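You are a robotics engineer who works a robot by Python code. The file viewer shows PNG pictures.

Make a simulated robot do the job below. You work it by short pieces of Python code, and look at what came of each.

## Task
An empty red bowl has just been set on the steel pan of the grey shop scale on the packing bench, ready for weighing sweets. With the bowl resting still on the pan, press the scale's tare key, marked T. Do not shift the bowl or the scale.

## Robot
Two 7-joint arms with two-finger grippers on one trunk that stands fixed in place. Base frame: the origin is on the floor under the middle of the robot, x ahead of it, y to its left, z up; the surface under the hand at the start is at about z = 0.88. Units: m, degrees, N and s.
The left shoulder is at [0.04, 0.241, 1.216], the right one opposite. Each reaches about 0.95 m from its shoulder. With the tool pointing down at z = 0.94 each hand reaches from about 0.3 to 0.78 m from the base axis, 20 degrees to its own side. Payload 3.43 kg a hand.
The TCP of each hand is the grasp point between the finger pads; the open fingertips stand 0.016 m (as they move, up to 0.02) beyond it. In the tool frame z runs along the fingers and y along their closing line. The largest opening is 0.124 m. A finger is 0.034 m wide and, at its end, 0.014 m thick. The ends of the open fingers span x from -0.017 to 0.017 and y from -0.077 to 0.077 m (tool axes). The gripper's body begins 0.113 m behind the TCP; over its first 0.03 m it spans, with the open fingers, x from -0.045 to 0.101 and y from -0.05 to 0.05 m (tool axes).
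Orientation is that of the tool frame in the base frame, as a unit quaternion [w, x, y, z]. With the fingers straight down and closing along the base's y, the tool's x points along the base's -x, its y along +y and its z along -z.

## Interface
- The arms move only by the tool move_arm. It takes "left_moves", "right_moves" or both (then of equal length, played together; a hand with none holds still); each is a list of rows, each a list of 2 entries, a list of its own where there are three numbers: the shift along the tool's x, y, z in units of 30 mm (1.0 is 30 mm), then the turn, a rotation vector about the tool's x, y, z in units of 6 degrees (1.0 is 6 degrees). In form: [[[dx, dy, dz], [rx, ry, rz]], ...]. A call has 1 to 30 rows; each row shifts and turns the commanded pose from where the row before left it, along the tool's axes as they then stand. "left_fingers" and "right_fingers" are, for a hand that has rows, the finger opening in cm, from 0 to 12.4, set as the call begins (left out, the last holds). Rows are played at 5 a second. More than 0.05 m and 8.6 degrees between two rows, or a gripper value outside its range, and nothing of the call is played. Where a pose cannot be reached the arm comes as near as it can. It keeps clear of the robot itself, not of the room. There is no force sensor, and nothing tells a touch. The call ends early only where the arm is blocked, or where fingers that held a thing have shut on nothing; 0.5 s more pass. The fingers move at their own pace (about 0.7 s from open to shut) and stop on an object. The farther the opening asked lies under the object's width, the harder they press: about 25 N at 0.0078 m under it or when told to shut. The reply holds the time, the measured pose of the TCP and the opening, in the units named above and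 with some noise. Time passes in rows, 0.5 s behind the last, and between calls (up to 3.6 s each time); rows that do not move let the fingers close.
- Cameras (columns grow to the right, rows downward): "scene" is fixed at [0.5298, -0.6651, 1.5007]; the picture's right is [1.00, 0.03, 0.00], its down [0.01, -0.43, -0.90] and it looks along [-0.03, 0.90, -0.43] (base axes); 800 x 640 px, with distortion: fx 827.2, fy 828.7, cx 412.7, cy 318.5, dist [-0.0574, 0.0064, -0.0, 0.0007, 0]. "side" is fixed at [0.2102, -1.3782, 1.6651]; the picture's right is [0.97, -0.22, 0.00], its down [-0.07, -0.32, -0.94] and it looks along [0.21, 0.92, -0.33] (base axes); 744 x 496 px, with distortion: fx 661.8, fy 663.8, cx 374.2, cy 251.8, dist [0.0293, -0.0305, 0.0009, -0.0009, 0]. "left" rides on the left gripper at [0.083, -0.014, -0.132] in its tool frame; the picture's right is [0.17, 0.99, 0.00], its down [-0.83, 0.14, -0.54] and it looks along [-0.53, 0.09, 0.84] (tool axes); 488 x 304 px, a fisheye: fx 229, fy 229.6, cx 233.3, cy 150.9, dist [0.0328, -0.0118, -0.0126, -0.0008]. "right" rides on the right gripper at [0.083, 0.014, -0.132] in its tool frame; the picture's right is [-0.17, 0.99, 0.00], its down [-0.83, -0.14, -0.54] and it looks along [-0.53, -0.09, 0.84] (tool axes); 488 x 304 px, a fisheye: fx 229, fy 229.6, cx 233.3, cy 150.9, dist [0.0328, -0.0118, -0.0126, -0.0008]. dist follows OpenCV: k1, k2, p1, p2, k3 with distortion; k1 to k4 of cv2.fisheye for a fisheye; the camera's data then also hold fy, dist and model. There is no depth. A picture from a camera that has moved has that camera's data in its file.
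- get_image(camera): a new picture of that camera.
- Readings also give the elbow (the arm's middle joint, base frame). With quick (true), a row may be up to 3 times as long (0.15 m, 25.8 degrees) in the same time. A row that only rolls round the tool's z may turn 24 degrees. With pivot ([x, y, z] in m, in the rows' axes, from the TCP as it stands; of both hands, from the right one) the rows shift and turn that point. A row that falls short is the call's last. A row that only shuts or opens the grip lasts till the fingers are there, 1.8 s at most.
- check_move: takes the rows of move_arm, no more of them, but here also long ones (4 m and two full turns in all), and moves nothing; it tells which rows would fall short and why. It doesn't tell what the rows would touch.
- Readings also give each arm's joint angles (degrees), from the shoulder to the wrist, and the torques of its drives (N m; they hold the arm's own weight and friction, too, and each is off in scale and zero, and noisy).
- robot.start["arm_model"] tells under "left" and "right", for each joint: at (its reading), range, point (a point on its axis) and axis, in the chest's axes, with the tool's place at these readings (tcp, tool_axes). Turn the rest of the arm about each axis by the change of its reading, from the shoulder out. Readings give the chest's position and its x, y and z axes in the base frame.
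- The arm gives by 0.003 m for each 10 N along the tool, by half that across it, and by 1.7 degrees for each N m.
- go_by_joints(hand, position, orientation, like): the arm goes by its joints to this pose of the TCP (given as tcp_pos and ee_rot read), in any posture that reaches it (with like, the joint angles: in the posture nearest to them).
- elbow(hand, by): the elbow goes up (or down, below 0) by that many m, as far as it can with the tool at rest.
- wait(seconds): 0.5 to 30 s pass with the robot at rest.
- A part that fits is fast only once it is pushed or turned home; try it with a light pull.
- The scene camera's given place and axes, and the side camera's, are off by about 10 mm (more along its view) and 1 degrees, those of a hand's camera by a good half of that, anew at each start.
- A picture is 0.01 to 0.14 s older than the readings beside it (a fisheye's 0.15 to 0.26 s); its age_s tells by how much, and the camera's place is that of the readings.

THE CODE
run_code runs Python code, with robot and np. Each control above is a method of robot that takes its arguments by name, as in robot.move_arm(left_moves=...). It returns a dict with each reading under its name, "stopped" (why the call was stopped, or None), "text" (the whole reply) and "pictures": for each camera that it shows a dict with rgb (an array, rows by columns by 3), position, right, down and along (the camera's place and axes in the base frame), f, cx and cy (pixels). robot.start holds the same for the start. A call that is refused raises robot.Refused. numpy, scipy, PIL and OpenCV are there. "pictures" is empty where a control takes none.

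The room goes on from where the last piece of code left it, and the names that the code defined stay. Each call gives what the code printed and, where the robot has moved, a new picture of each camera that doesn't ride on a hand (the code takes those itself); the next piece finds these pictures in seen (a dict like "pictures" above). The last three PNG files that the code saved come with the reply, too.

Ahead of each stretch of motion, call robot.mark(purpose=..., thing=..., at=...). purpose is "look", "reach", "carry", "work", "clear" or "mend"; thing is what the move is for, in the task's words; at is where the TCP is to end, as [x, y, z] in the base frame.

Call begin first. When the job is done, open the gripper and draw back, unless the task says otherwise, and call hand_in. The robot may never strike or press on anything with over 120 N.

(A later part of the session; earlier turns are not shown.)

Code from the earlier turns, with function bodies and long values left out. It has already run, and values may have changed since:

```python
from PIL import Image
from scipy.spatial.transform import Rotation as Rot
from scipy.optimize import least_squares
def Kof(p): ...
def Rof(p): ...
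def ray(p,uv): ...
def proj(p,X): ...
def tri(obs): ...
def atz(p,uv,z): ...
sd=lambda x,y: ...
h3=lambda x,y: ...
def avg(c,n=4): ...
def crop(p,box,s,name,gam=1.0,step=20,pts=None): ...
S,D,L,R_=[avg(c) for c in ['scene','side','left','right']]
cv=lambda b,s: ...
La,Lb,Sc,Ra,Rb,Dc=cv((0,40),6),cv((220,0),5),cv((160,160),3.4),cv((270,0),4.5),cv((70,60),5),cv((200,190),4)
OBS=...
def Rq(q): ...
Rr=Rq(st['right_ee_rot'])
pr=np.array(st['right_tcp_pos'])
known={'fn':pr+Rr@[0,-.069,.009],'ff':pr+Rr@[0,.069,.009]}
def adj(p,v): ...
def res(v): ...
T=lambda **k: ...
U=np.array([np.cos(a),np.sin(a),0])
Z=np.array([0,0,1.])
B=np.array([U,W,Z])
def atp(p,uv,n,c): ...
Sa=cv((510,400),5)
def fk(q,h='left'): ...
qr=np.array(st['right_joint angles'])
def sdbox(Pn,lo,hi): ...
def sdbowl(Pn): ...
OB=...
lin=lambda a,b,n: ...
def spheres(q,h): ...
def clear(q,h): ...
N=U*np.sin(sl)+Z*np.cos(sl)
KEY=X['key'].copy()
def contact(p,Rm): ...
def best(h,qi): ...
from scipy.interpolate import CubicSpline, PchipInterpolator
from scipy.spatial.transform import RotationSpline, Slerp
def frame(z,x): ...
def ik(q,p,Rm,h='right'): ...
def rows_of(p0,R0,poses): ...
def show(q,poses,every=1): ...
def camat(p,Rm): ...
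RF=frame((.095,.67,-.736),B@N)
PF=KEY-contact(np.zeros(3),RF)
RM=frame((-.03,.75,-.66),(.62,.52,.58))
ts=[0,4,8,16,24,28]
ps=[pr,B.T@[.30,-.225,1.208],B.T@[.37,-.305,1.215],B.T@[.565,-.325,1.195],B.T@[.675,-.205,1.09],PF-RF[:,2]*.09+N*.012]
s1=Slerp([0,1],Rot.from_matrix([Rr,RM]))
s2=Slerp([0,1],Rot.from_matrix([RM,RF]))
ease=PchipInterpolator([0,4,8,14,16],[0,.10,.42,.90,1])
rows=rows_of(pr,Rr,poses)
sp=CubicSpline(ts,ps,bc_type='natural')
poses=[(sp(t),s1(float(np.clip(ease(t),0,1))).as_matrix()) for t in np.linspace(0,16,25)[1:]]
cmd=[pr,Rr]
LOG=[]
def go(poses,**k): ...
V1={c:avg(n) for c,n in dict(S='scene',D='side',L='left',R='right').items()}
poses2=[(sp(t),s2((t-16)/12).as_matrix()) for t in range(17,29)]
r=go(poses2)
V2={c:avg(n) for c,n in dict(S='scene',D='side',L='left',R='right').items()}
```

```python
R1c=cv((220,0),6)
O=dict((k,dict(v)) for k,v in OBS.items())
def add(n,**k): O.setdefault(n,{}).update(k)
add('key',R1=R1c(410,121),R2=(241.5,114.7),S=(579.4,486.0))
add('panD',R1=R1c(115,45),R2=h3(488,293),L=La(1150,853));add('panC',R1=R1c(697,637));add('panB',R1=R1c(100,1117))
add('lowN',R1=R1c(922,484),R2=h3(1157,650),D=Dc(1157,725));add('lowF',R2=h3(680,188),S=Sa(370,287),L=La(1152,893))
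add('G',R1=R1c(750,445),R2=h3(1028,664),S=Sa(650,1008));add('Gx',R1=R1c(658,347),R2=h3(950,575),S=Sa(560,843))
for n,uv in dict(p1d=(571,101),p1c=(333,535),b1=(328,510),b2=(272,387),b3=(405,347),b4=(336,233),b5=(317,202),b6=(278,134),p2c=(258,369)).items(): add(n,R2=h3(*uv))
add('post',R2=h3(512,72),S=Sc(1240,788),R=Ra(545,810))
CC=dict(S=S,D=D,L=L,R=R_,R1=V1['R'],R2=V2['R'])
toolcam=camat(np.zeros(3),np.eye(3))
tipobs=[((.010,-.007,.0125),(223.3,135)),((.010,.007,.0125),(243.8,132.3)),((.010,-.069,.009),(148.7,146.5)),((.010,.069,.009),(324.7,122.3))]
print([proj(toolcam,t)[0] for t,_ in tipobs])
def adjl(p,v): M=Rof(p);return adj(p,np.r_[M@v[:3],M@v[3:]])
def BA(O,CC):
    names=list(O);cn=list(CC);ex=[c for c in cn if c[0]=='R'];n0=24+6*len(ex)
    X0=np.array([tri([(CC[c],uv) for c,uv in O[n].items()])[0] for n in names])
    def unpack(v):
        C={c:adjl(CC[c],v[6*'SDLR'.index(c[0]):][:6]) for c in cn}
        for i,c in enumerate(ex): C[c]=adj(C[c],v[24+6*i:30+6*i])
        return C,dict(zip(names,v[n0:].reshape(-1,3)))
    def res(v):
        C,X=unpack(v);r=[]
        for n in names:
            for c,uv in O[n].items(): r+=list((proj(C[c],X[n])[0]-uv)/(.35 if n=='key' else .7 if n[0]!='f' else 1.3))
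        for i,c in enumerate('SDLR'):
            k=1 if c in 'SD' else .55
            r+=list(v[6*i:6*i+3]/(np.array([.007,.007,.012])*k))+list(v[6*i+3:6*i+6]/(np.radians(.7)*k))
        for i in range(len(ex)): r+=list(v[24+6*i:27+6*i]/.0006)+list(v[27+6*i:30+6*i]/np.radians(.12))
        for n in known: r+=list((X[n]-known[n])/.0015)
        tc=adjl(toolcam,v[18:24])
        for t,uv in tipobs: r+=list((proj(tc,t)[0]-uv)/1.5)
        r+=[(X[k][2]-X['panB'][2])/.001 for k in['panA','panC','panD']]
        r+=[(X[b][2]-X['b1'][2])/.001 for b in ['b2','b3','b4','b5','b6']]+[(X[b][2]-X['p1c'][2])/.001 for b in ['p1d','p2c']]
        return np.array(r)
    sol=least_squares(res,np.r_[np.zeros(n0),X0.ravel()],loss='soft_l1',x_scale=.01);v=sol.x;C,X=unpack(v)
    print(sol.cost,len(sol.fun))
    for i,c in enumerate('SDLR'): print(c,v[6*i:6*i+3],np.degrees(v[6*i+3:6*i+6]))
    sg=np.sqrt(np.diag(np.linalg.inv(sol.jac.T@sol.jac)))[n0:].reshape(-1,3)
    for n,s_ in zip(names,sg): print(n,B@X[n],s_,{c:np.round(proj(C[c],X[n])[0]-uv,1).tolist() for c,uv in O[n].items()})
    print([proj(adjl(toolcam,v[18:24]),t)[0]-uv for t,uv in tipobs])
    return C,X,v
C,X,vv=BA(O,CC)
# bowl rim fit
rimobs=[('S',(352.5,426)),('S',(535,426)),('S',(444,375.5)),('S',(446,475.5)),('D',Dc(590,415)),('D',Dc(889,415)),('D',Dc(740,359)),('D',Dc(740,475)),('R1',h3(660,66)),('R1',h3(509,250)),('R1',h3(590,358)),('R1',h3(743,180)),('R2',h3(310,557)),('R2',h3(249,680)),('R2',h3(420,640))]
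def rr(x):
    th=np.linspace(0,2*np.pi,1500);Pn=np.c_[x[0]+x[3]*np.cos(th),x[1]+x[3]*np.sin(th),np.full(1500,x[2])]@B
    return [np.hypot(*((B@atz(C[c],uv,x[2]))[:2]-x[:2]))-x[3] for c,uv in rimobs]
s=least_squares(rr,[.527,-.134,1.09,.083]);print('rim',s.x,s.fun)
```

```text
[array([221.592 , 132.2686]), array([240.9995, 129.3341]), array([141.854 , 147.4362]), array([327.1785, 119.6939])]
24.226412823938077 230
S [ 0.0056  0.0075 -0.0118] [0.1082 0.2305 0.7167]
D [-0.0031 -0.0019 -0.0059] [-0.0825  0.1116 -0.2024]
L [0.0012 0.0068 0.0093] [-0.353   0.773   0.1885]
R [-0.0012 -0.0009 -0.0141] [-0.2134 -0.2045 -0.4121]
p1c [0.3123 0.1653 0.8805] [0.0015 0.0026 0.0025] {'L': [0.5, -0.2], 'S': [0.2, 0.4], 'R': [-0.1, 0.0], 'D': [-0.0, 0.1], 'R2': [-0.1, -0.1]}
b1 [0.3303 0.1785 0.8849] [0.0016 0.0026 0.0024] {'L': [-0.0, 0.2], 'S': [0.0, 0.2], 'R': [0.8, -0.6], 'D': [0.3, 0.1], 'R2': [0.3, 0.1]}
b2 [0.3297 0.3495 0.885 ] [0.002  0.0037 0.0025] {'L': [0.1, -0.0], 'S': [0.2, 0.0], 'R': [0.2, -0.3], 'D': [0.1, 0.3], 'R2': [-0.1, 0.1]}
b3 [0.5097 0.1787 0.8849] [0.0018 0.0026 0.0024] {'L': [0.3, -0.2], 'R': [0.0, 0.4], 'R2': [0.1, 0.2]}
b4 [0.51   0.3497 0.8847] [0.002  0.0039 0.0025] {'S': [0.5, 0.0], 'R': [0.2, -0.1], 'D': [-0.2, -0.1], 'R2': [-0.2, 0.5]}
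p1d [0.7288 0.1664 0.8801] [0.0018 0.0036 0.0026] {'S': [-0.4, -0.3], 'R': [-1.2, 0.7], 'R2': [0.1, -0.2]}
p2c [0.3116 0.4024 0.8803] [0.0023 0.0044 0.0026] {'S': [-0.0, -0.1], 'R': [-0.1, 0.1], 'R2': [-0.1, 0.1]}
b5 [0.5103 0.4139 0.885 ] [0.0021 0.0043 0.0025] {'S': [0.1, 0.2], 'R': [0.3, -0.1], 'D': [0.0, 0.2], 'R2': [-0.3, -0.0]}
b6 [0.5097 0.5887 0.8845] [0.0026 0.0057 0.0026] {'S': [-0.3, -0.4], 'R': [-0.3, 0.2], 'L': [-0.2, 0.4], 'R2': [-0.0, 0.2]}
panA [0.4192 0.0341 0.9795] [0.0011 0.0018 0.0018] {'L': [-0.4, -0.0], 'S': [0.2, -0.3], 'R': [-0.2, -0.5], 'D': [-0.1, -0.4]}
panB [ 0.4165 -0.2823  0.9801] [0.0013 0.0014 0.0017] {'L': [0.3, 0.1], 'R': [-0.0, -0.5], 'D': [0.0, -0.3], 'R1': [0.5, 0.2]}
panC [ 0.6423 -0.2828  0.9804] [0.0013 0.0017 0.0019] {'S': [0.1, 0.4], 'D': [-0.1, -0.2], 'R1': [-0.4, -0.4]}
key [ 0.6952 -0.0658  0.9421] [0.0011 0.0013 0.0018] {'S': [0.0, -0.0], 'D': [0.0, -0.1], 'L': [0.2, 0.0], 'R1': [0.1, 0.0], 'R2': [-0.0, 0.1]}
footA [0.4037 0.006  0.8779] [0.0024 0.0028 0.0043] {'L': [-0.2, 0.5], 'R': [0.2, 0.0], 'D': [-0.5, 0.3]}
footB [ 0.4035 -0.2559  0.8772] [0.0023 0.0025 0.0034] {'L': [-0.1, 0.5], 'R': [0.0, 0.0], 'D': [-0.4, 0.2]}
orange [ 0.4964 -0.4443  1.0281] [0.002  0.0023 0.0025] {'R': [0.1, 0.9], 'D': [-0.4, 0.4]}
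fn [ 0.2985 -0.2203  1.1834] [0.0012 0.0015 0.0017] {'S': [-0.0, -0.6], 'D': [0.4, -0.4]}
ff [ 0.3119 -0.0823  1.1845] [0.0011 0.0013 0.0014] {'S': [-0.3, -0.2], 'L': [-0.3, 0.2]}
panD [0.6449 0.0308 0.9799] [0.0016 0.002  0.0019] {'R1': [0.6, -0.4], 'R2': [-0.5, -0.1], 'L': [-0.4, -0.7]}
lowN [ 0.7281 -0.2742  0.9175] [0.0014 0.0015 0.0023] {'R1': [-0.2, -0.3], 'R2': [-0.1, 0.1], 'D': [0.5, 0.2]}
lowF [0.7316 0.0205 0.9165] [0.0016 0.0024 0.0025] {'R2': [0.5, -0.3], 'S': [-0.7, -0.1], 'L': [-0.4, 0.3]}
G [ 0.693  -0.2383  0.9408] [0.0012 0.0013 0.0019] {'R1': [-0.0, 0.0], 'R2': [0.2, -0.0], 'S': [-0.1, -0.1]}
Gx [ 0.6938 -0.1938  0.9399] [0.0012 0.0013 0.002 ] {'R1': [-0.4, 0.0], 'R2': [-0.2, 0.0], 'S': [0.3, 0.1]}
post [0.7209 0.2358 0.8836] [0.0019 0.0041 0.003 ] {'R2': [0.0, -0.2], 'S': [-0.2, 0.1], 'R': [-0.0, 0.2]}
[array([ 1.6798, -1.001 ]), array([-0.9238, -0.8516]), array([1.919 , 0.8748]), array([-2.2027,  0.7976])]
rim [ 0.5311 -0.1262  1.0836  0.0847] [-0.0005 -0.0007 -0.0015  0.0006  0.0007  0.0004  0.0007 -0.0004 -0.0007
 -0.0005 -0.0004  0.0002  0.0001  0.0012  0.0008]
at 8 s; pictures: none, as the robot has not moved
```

```python
KEY=X['key'].copy();sl=np.radians(32);N=U*np.sin(sl)+Z*np.cos(sl)
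OB['bowl']=lambda p:sdbowl(p-[.004,.008,-.007])-.001
OB['pan']=lambda p:sdbox(p,(.40,-.288,.88),(.647,.04,.981))
OB['display']=lambda p:sdbox(p,(.372,-.217,1.196),(.412,-.034,1.302))
tips=np.array([[sx*.010,sy*.007,.0125] for sx in(-1,1) for sy in(-1,1)])
def tipsW(r): return tips@Rq(r['right_ee_rot']).T+r['right_tcp_pos']
crop(V2['D'],(410,270,500,345),12,'a.png',.6,step=10,pts=proj(C['D'],np.r_[tipsW(LOG[1]),[KEY]]))
crop(V1['L'],(0,175,60,225),16,'b.png',.6,step=10,pts=proj(C['L'],tipsW(LOG[0])))
crop(V2['S'],(560,420,680,510),9,'c.png',.6,step=10,pts=proj(C['S'],np.r_[tipsW(LOG[1]),[KEY]]))
for zu in [.085,.095]:
  for th in [-6,0,6]:
    Rf=frame((zu,.67,-.736),B@N)@Rot.from_euler('z',th,degrees=True).as_matrix()
    sy=-1 if th<=0 else 1
    Pf=KEY-(Rf@[-.010,sy*.0055,.0125]-.007*N)
    print(zu,th,N@Rf);show(np.array(r['right_joint angles']),[(Pf+N*.008,Rf),(Pf-N*.004,Rf)])
```

```text
0.085 -6 [ 0.8103  0.0852 -0.5798]
0 [ 0.713 -0.072  0.968] [ 82.  -2. -75.  20. -93.  91. -71.] el [ 0.36  -0.27   1.171] {'display': 0.01, 'pan': 0.037, 'bowl': 0.037, 'wall': 0.053}
1 [ 0.706 -0.072  0.957] [ 80.   2. -74.  28. -93.  88. -67.] el [ 0.357 -0.291  1.16 ] {'display': 0.034, 'pan': 0.028, 'bowl': 0.032, 'wall': 0.059, 'bench': 0.054}
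0.085 0 [ 0.8148 -0.     -0.5798]
0 [ 0.713 -0.073  0.967] [ 82.  -2. -75.  20. -93.  91. -65.] el [ 0.36  -0.268  1.172] {'display': 0.008, 'pan': 0.038, 'bowl': 0.038, 'wall': 0.047}
1 [ 0.707 -0.073  0.957] [ 80.   1. -74.  27. -93.  88. -61.] el [ 0.357 -0.29   1.16 ] {'display': 0.033, 'pan': 0.029, 'bowl': 0.034, 'wall': 0.053, 'bench': 0.053}
0.085 6 [ 0.8103 -0.0852 -0.5798]
0 [ 0.706 -0.067  0.971] [ 81.   2. -74.  29. -93.  88. -53.] el [ 0.357 -0.292  1.166] {'display': 0.032, 'pan': 0.034, 'bowl': 0.033, 'wall': 0.049}
1 [ 0.7   -0.067  0.961] [ 79.   4. -74.  34. -94.  86. -50.] el [ 0.354 -0.305  1.156] {'display': 0.048, 'pan': 0.026, 'bowl': 0.027, 'wall': 0.055, 'bench': 0.058}
0.095 -6 [ 0.8144  0.0856 -0.5739]
0 [ 0.713 -0.072  0.968] [ 81.   0. -74.  24. -93.  89. -68.] el [ 0.359 -0.281  1.168] {'display': 0.022, 'pan': 0.037, 'bowl': 0.036, 'wall': 0.054}
1 [ 0.706 -0.072  0.957] [ 79.   3. -74.  30. -93.  87. -64.] el [ 0.355 -0.298  1.157] {'display': 0.041, 'pan': 0.027, 'bowl': 0.031, 'bench': 0.054}
0.095 0 [ 0.8189 -0.     -0.5739]
0 [ 0.713 -0.073  0.967] [ 81.  -0. -74.  24. -93.  89. -62.] el [ 0.359 -0.28   1.168] {'display': 0.02, 'pan': 0.038, 'bowl': 0.037, 'wall': 0.048}
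1 [ 0.707 -0.073  0.957] [ 79.   3. -74.  30. -93.  87. -59.] el [ 0.355 -0.297  1.157] {'display': 0.041, 'pan': 0.028, 'bowl': 0.032, 'wall': 0.054, 'bench': 0.053}
0.095 6 [ 0.8144 -0.0856 -0.5739]
0 [ 0.706 -0.067  0.971] [ 80.   3. -74.  31. -94.  87. -51.] el [ 0.356 -0.299  1.163] {'display': 0.039, 'pan': 0.034, 'bowl': 0.031, 'wall': 0.05}
1 [ 0.7   -0.067  0.961] [ 79.   5. -74.  35. -94.  85. -49.] el [ 0.353 -0.311  1.154] {'display': 0.054, 'pan': 0.025, 'bowl': 0.025, 'wall': 0.056, 'bench': 0.058}
at 8 s; pictures: a.png, b.png, c.png
```

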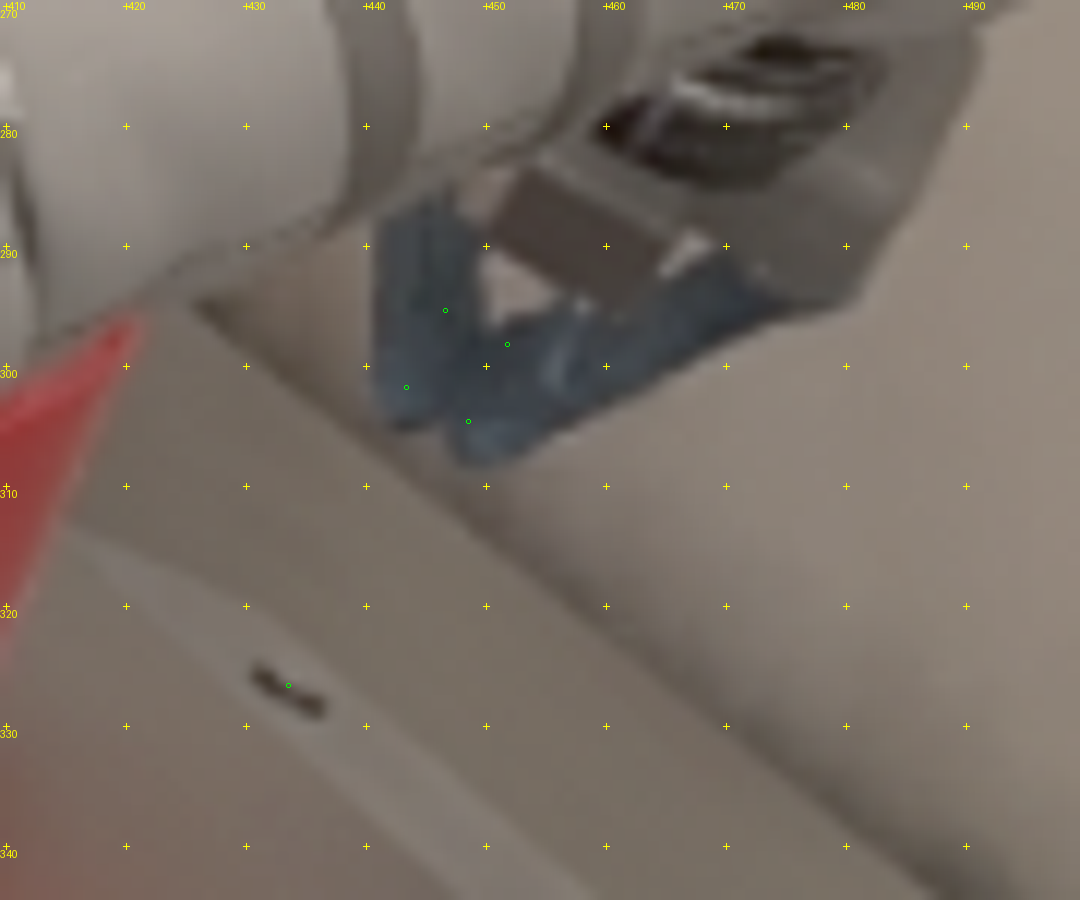

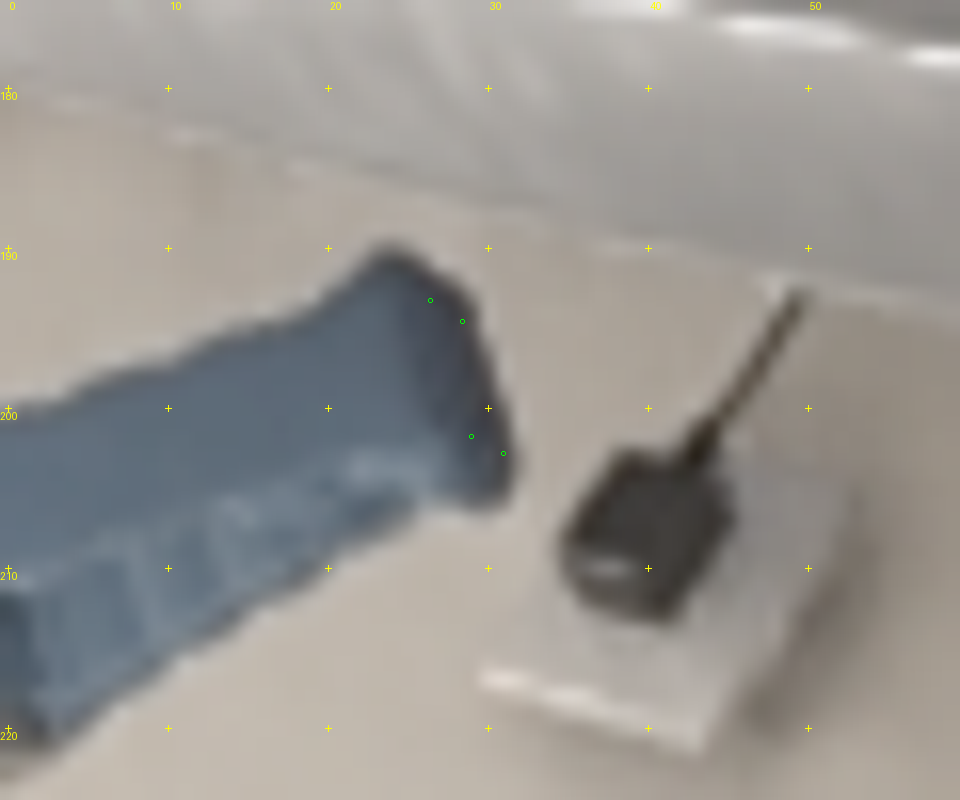

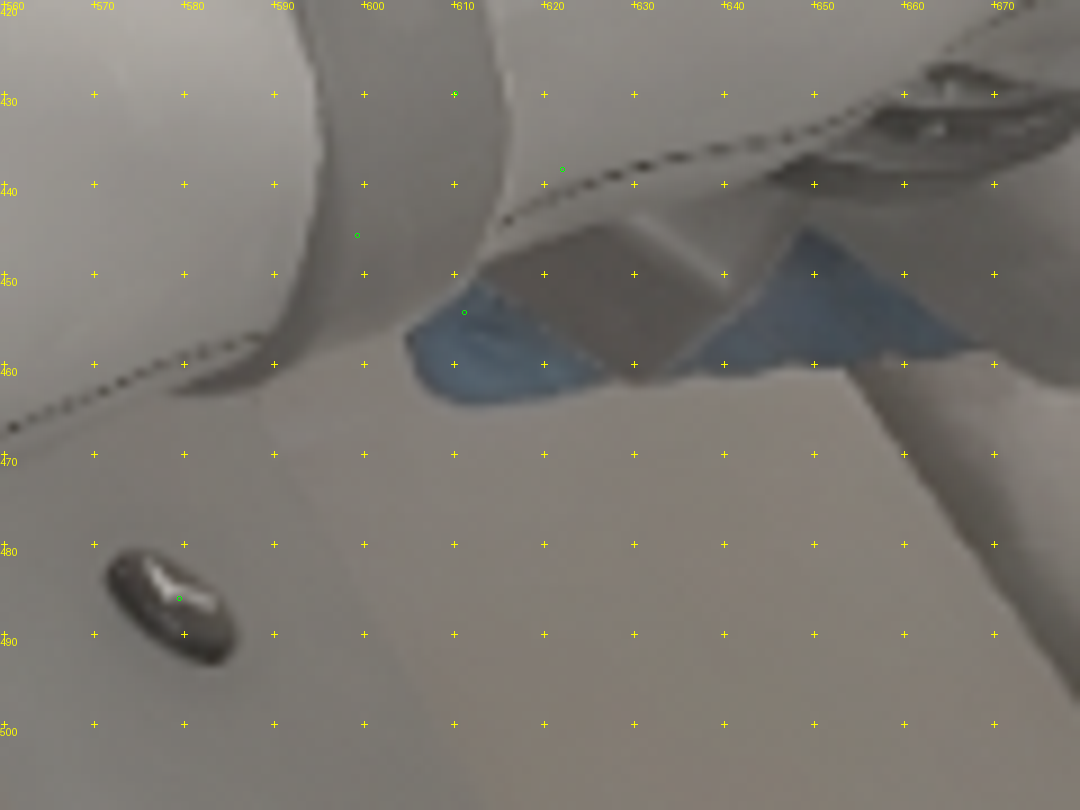

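```python
tipobs[:2]=[((.010,-.007,.0095),(223.3,135)),((.010,.007,.0095),(243.8,132.3))]
tips[:,2]=.0095
import io,contextlib
with contextlib.redirect_stdout(io.StringIO()): C,X,vv=BA(O,CC)
KEY=X['key'].copy();print(B@KEY,vv[18:24])
RF2=frame((.092,.69,-.718),B@N)@Rot.from_euler('z',6,degrees=True).as_matrix()
PF2=KEY-(RF2@[-.0105,.006,.0098]-.007*N)
pa,Ra_=cmd;s3=Slerp([0,1],Rot.from_matrix([Ra_,RF2]))
poses3=[(pa+(PF2+N*.007-pa)*f,s3(f).as_matrix()) for f in [.12,.3,.48,.66,.81,.93,1]]
q=np.array(LOG[-1]['right_joint angles']);show(q,poses3+[(PF2-N*.004,RF2)])
ok=True
for pp in poses3:
    q=ik(q,*pp);ok&=min(clear(q,'right').values())>.025
if ok and np.linalg.norm(B@KEY-[.6952,-.0658,.9421])<.003:
    robot.mark(purpose='reach',thing="the scale's tare key, marked T",at=poses3[-1][0].tolist())
    r=go(poses3)
    V3={c:avg(n) for c,n in dict(S='scene',D='side',L='left',R='right').items()}
    crop(V3['D'],(400,290,490,365),12,'a.png',.6,step=10,pts=proj(C['D'],np.r_[tipsW(r),[KEY]]))
    crop(V3['L'],(110,155,200,225),12,'b.png',.6,step=10,pts=proj(C['L'],np.r_[tipsW(r),[KEY]]))
    crop(V3['R'],(0,0,488,304),3,'c.png',.7,step=50,pts=proj(adjl(V3['R'],vv[18:24]),np.r_[tipsW(r),[KEY,X['lowF'],X['panD']]]))
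```

```text
[ 0.6948 -0.0663  0.9426] [-0.0012 -0.0002 -0.0142 -0.0031 -0.0039 -0.0072]
0 [ 0.7   -0.122  1.036] [ 85.  10. -74.  37. -93.  94. -57.] el [ 0.349 -0.346  1.194] {'pan': 0.054, 'bowl': 0.048}
1 [ 0.701 -0.11   1.022] [ 84.   9. -74.  37. -93.  92. -56.] el [ 0.35  -0.339  1.186] {'pan': 0.046, 'bowl': 0.045, 'wall': 0.059}
2 [ 0.702 -0.099  1.009] [ 83.   8. -74.  36. -93.  91. -55.] el [ 0.352 -0.33   1.179] {'pan': 0.041, 'bowl': 0.039, 'wall': 0.057}
3 [ 0.704 -0.087  0.995] [ 82.   6. -74.  34. -93.  89. -54.] el [ 0.353 -0.32   1.172] {'display': 0.058, 'pan': 0.038, 'bowl': 0.033, 'wall': 0.055}
4 [ 0.704 -0.078  0.984] [ 81.   5. -74.  33. -93.  88. -53.] el [ 0.354 -0.311  1.166] {'display': 0.051, 'pan': 0.035, 'bowl': 0.031, 'wall': 0.053}
5 [ 0.705 -0.07   0.975] [ 80.   4. -73.  32. -93.  87. -53.] el [ 0.355 -0.303  1.162] {'display': 0.044, 'pan': 0.033, 'bowl': 0.032, 'wall': 0.052}
6 [ 0.706 -0.065  0.97 ] [ 80.   3. -73.  31. -93.  87. -53.] el [ 0.355 -0.298  1.16 ] {'display': 0.041, 'pan': 0.032, 'bowl': 0.031, 'wall': 0.051}
7 [ 0.7   -0.065  0.96 ] [ 78.   5. -73.  35. -93.  85. -51.] el [ 0.352 -0.31   1.151] {'display': 0.054, 'pan': 0.024, 'bowl': 0.026, 'wall': 0.057, 'bench': 0.057}
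stopped None t 10.3 tcp [ 0.7049 -0.065   0.9704] err [-0.0008  0.0003  0.0008] rot [ 0.11 -0.08 -0.19] w 0.0
q [ 79.8   3.3 -73.7  31.7 -92.4  86.7 -52.5] el [ 0.3535 -0.3002  1.1615] tau [26.48, 0.93, 3.13, 2.43, 0.92, -0.3, -0.05] {'display': 0.044, 'pan': 0.031, 'bowl': 0.03, 'wall': 0.052, 'bench': 0.066}
at 10 s; pictures: scene, side, a.png, b.png, c.png
```

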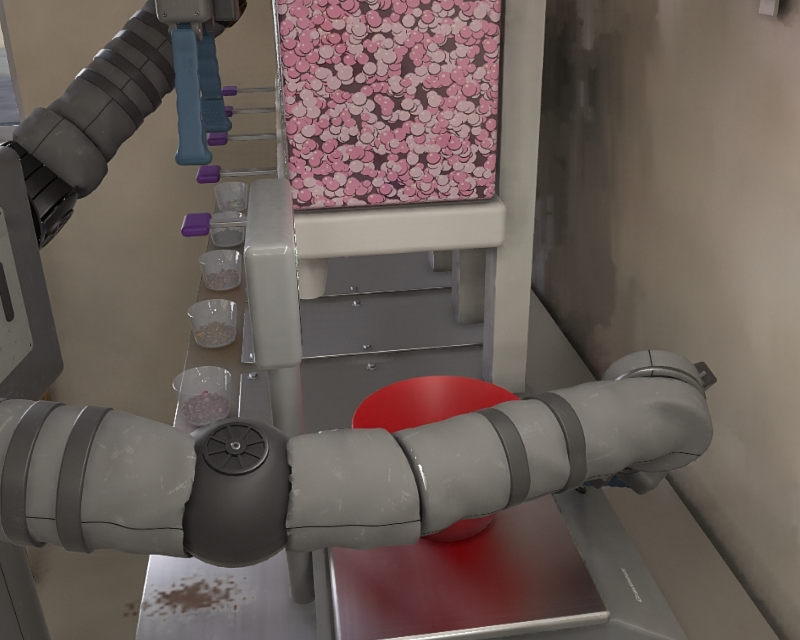

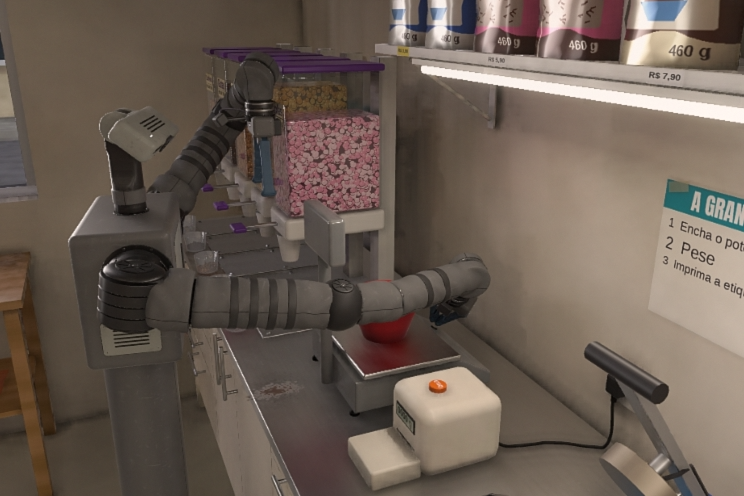

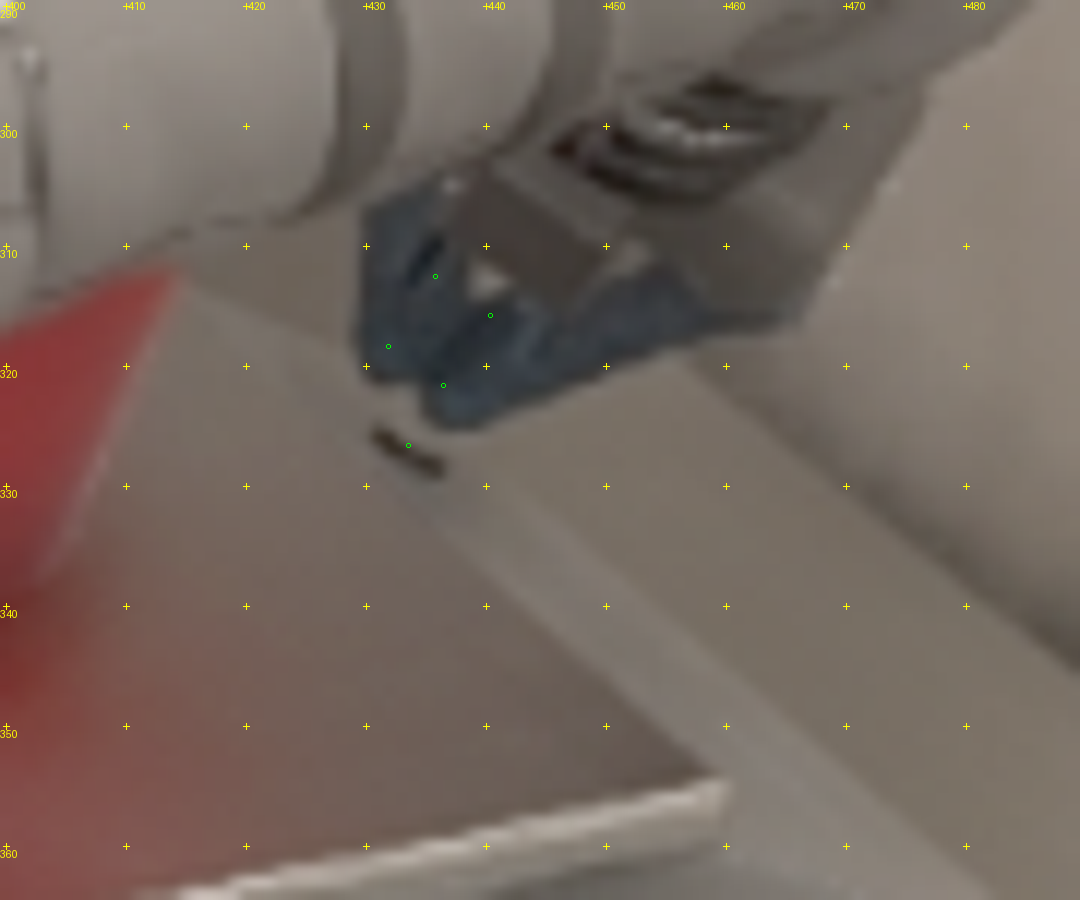

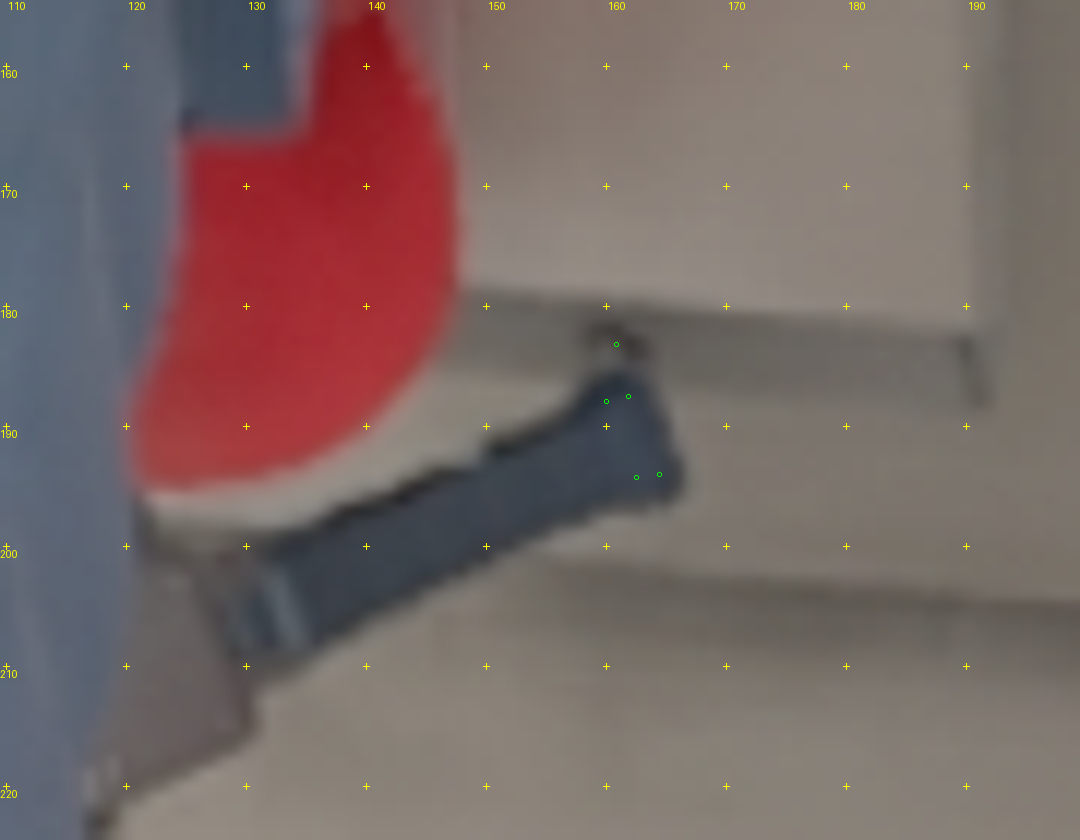

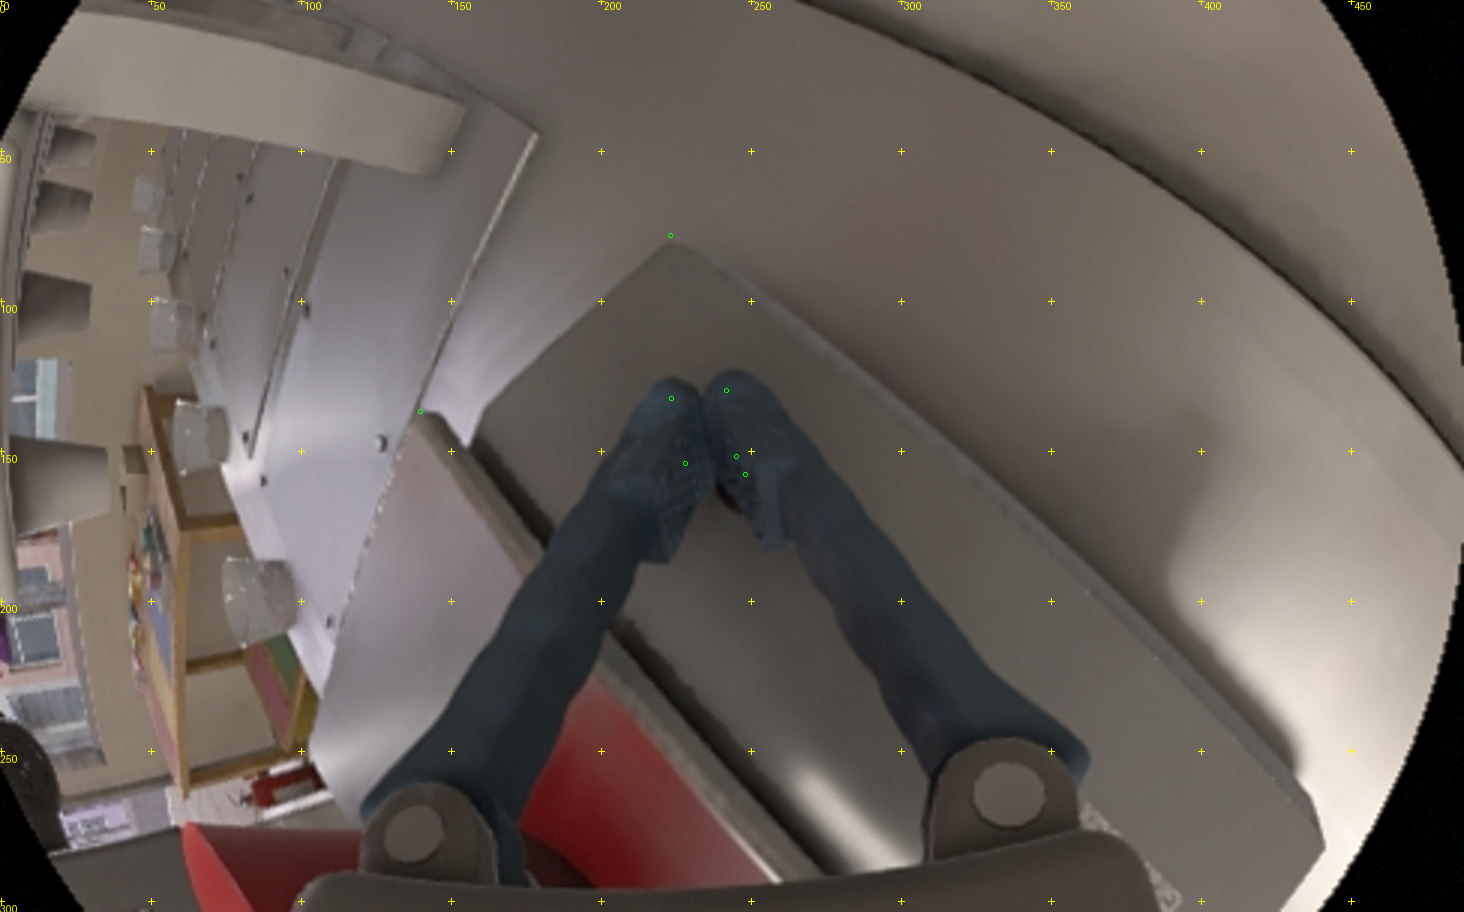

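```python
robot.mark(purpose='work',thing="the scale's tare key, marked T",at=(PF2-N*.004).tolist())
r=go([(PF2+N*d,RF2) for d in [.0035,.0005,-.002,-.004]])
V4={c:avg(n,3) for c,n in dict(D='side',L='left',R='right').items()}
crop(V4['D'],(400,290,490,365),12,'a.png',.6,step=10,pts=proj(C['D'],np.r_[tipsW(r),[KEY]]))
crop(V4['L'],(110,155,200,225),12,'b.png',.6,step=10,pts=proj(C['L'],np.r_[tipsW(r),[KEY]]))
crop(V4['R'],(0,0,488,304),3,'c.png',.7,step=50)
print('depth',(np.array(r['right_tcp_pos'])-PF2)@N)
```

```text
stopped None t 11.4 tcp [ 0.7003 -0.0654  0.9638] err [ 0.0004 -0.0001  0.0035] rot [-0.11  0.16 -0.32] w 0.0
q [ 78.7   5.  -73.5  35.2 -92.6  85.  -50.7] el [ 0.3528 -0.3105  1.1485] tau [21.95, 0.86, 1.8, 3.21, 0.51, 0.83, 0.1] {'display': 0.056, 'pan': 0.027, 'bowl': 0.026, 'wall': 0.057, 'printer': 0.074, 'bench': 0.06}
depth -0.0007673416455665517
at 11 s; pictures: scene, side, a.png, b.png, c.png
```

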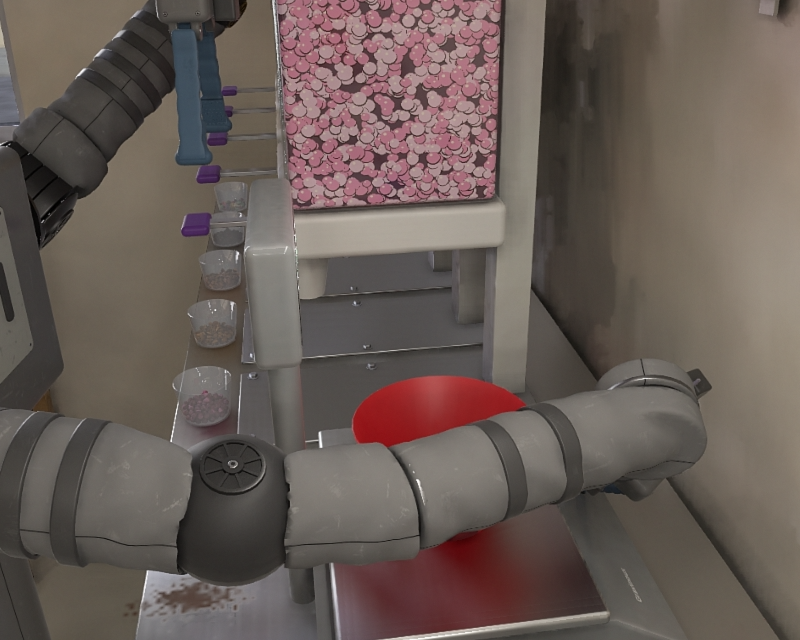

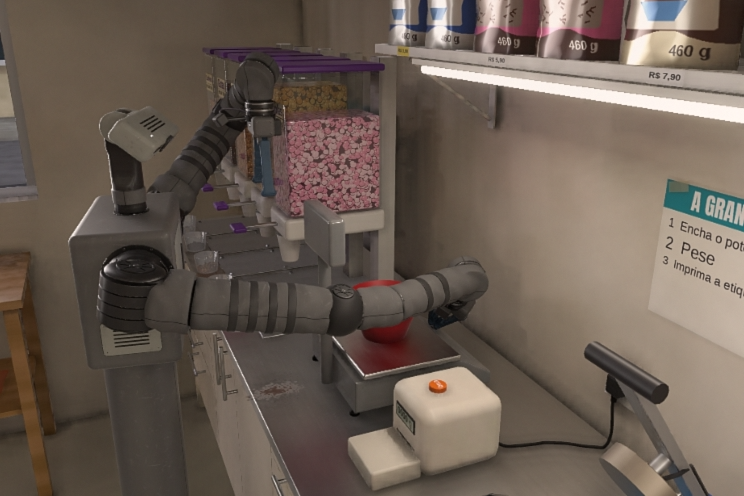

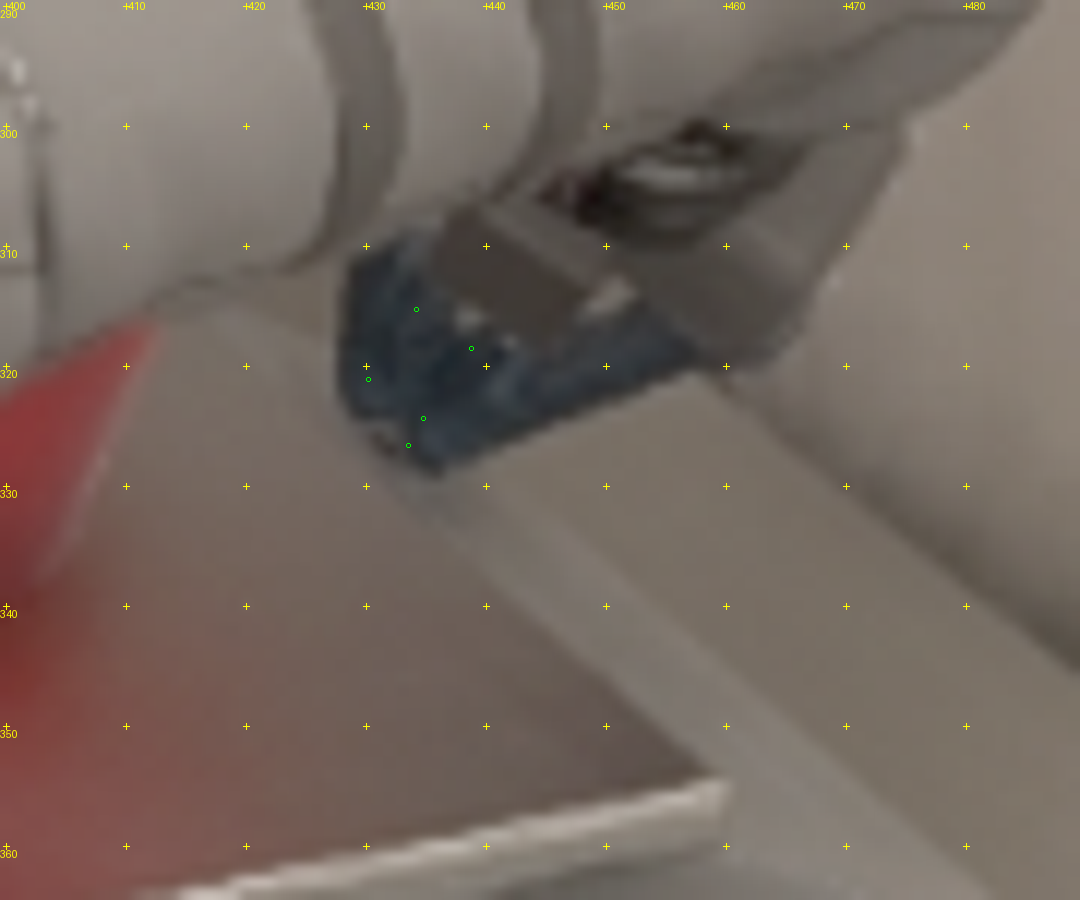

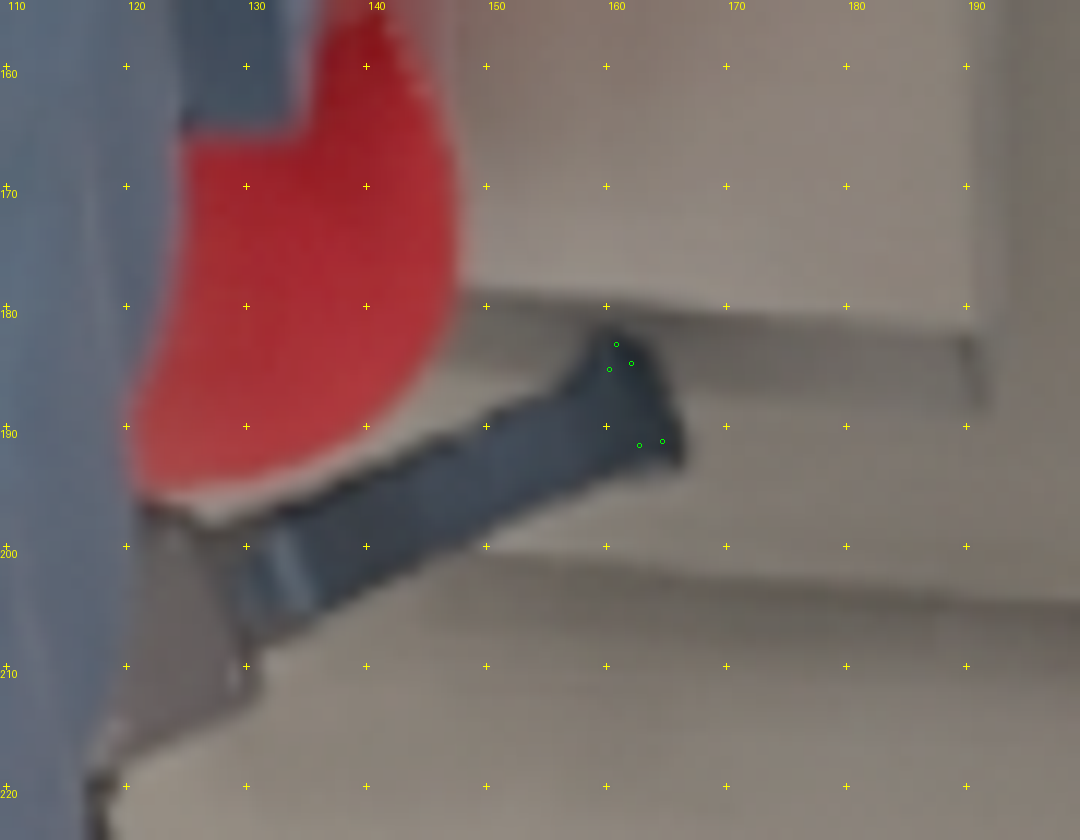

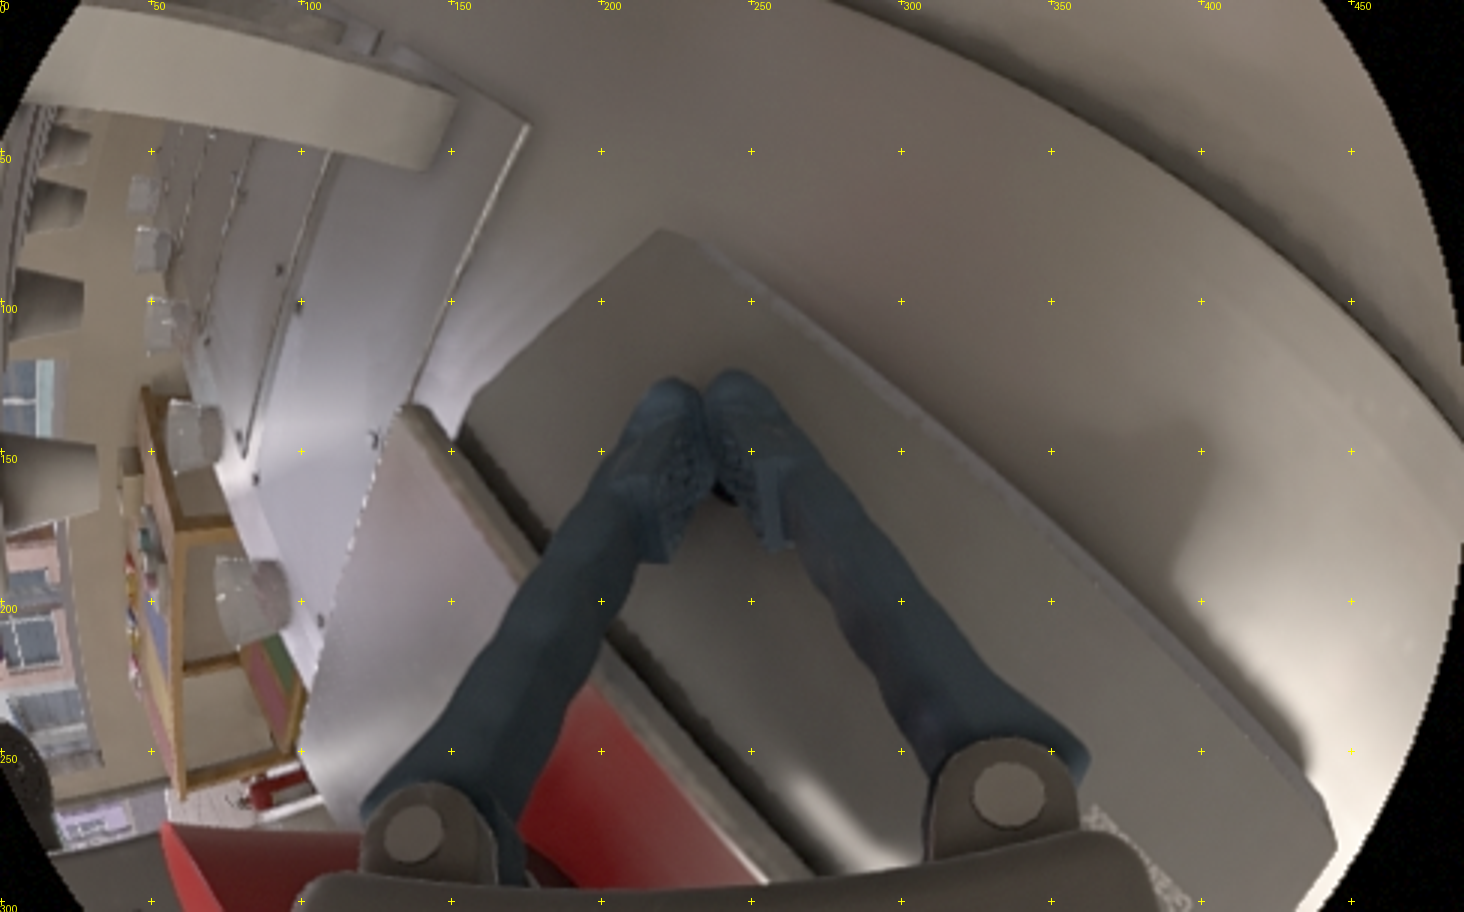

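```python
q=np.array(r['right_joint angles']);pc,Rc,J,ax=fk(q,'right')
Jv=np.cross(ax,KEY-J);dt=np.array(LOG[-1]['right_joint torques'])-LOG[-2]['right_joint torques']
F=np.linalg.lstsq(Jv,-dt,rcond=None)[0];print(B@F,F@N,Jv@F+dt)
print('moved',(np.array(LOG[-1]['right_tcp_pos'])-LOG[-2]['right_tcp_pos'])@N,(V4['R']['position']-V3['R']['position'])@N)
I=np.hstack([V['D']['rgb'][316:336,424:444] for V in (V2,V3,V4)]);Image.fromarray((255*(I/255.)**.6).astype(np.uint8)).resize((1500,500),Image.BICUBIC).save('a.png')
```

```text
[6.3769 0.6287 3.7088] 6.524463871980389 [-0.4153  0.3057  0.7253  0.4211 -0.1055 -0.217   0.0766]
moved -0.008057026679828858 -0.006970438598610731
at 11 s; pictures: a.png
```

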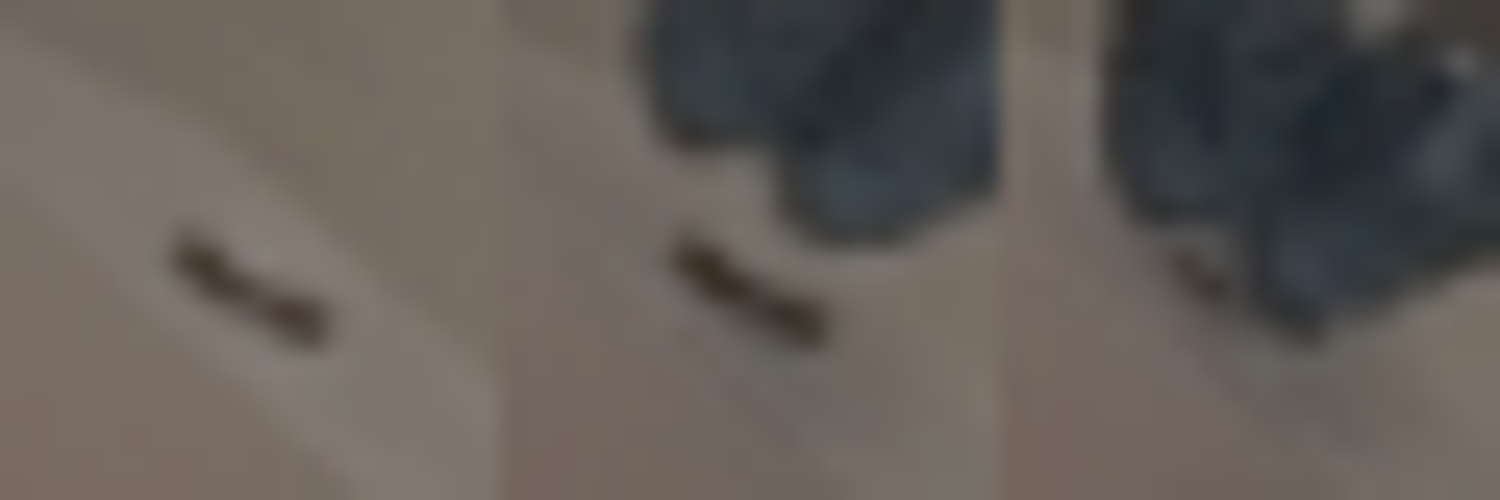

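```python
PV=B.T@[.565,-.33,1.195]
tb=[0,2,7,11,17]
spb=PchipInterpolator(tb,[cmd[0],PF2+N*.007-RF2[:,2]*.008,ps[5],ps[4],PV])
sb=Slerp([0,2,7,17],Rot.from_matrix([RF2,RF2,RF,RM]))
back=[(spb(t),sb(t).as_matrix()) for t in range(1,18)]
q=np.array(r['right_joint angles']);mn=[]
for pp in back:
    q=ik(q,*pp);mn.append(min(clear(q,'right').values()))
print(np.round(mn,3))
if min(mn)>.022:
    robot.mark(purpose='clear',thing="the scale's tare key, marked T",at=PV.tolist())
    r=go(back)
    V5={c:avg(n,3) for c,n in dict(L='left',R='right').items()}
    crop(V5['R'],(0,0,488,304),3,'a.png',.7,step=100)
    crop(V5['R'],(0,40,140,180),6,'b.png',.7,step=200)
```

```text
[0.029 0.032 0.032 0.035 0.044 0.047 0.05  0.053 0.055 0.057 0.059 0.062
 0.068 0.08  0.096 0.118 0.139]
stopped None t 15.4 tcp [ 0.5635 -0.3291  1.1949] err [-0.0015  0.0009 -0.0001] rot [-0.17  0.02 -0.31] w 0.0
q [ 96.3  39.7 -75.1  54.6 -91.4 125.2 -79.3] el [ 0.2528 -0.5042  1.2588] tau [23.44, 0.26, 4.81, 0.68, 0.91, 0.14, -0.04] {}
at 15 s; pictures: scene, side, a.png, b.png
```

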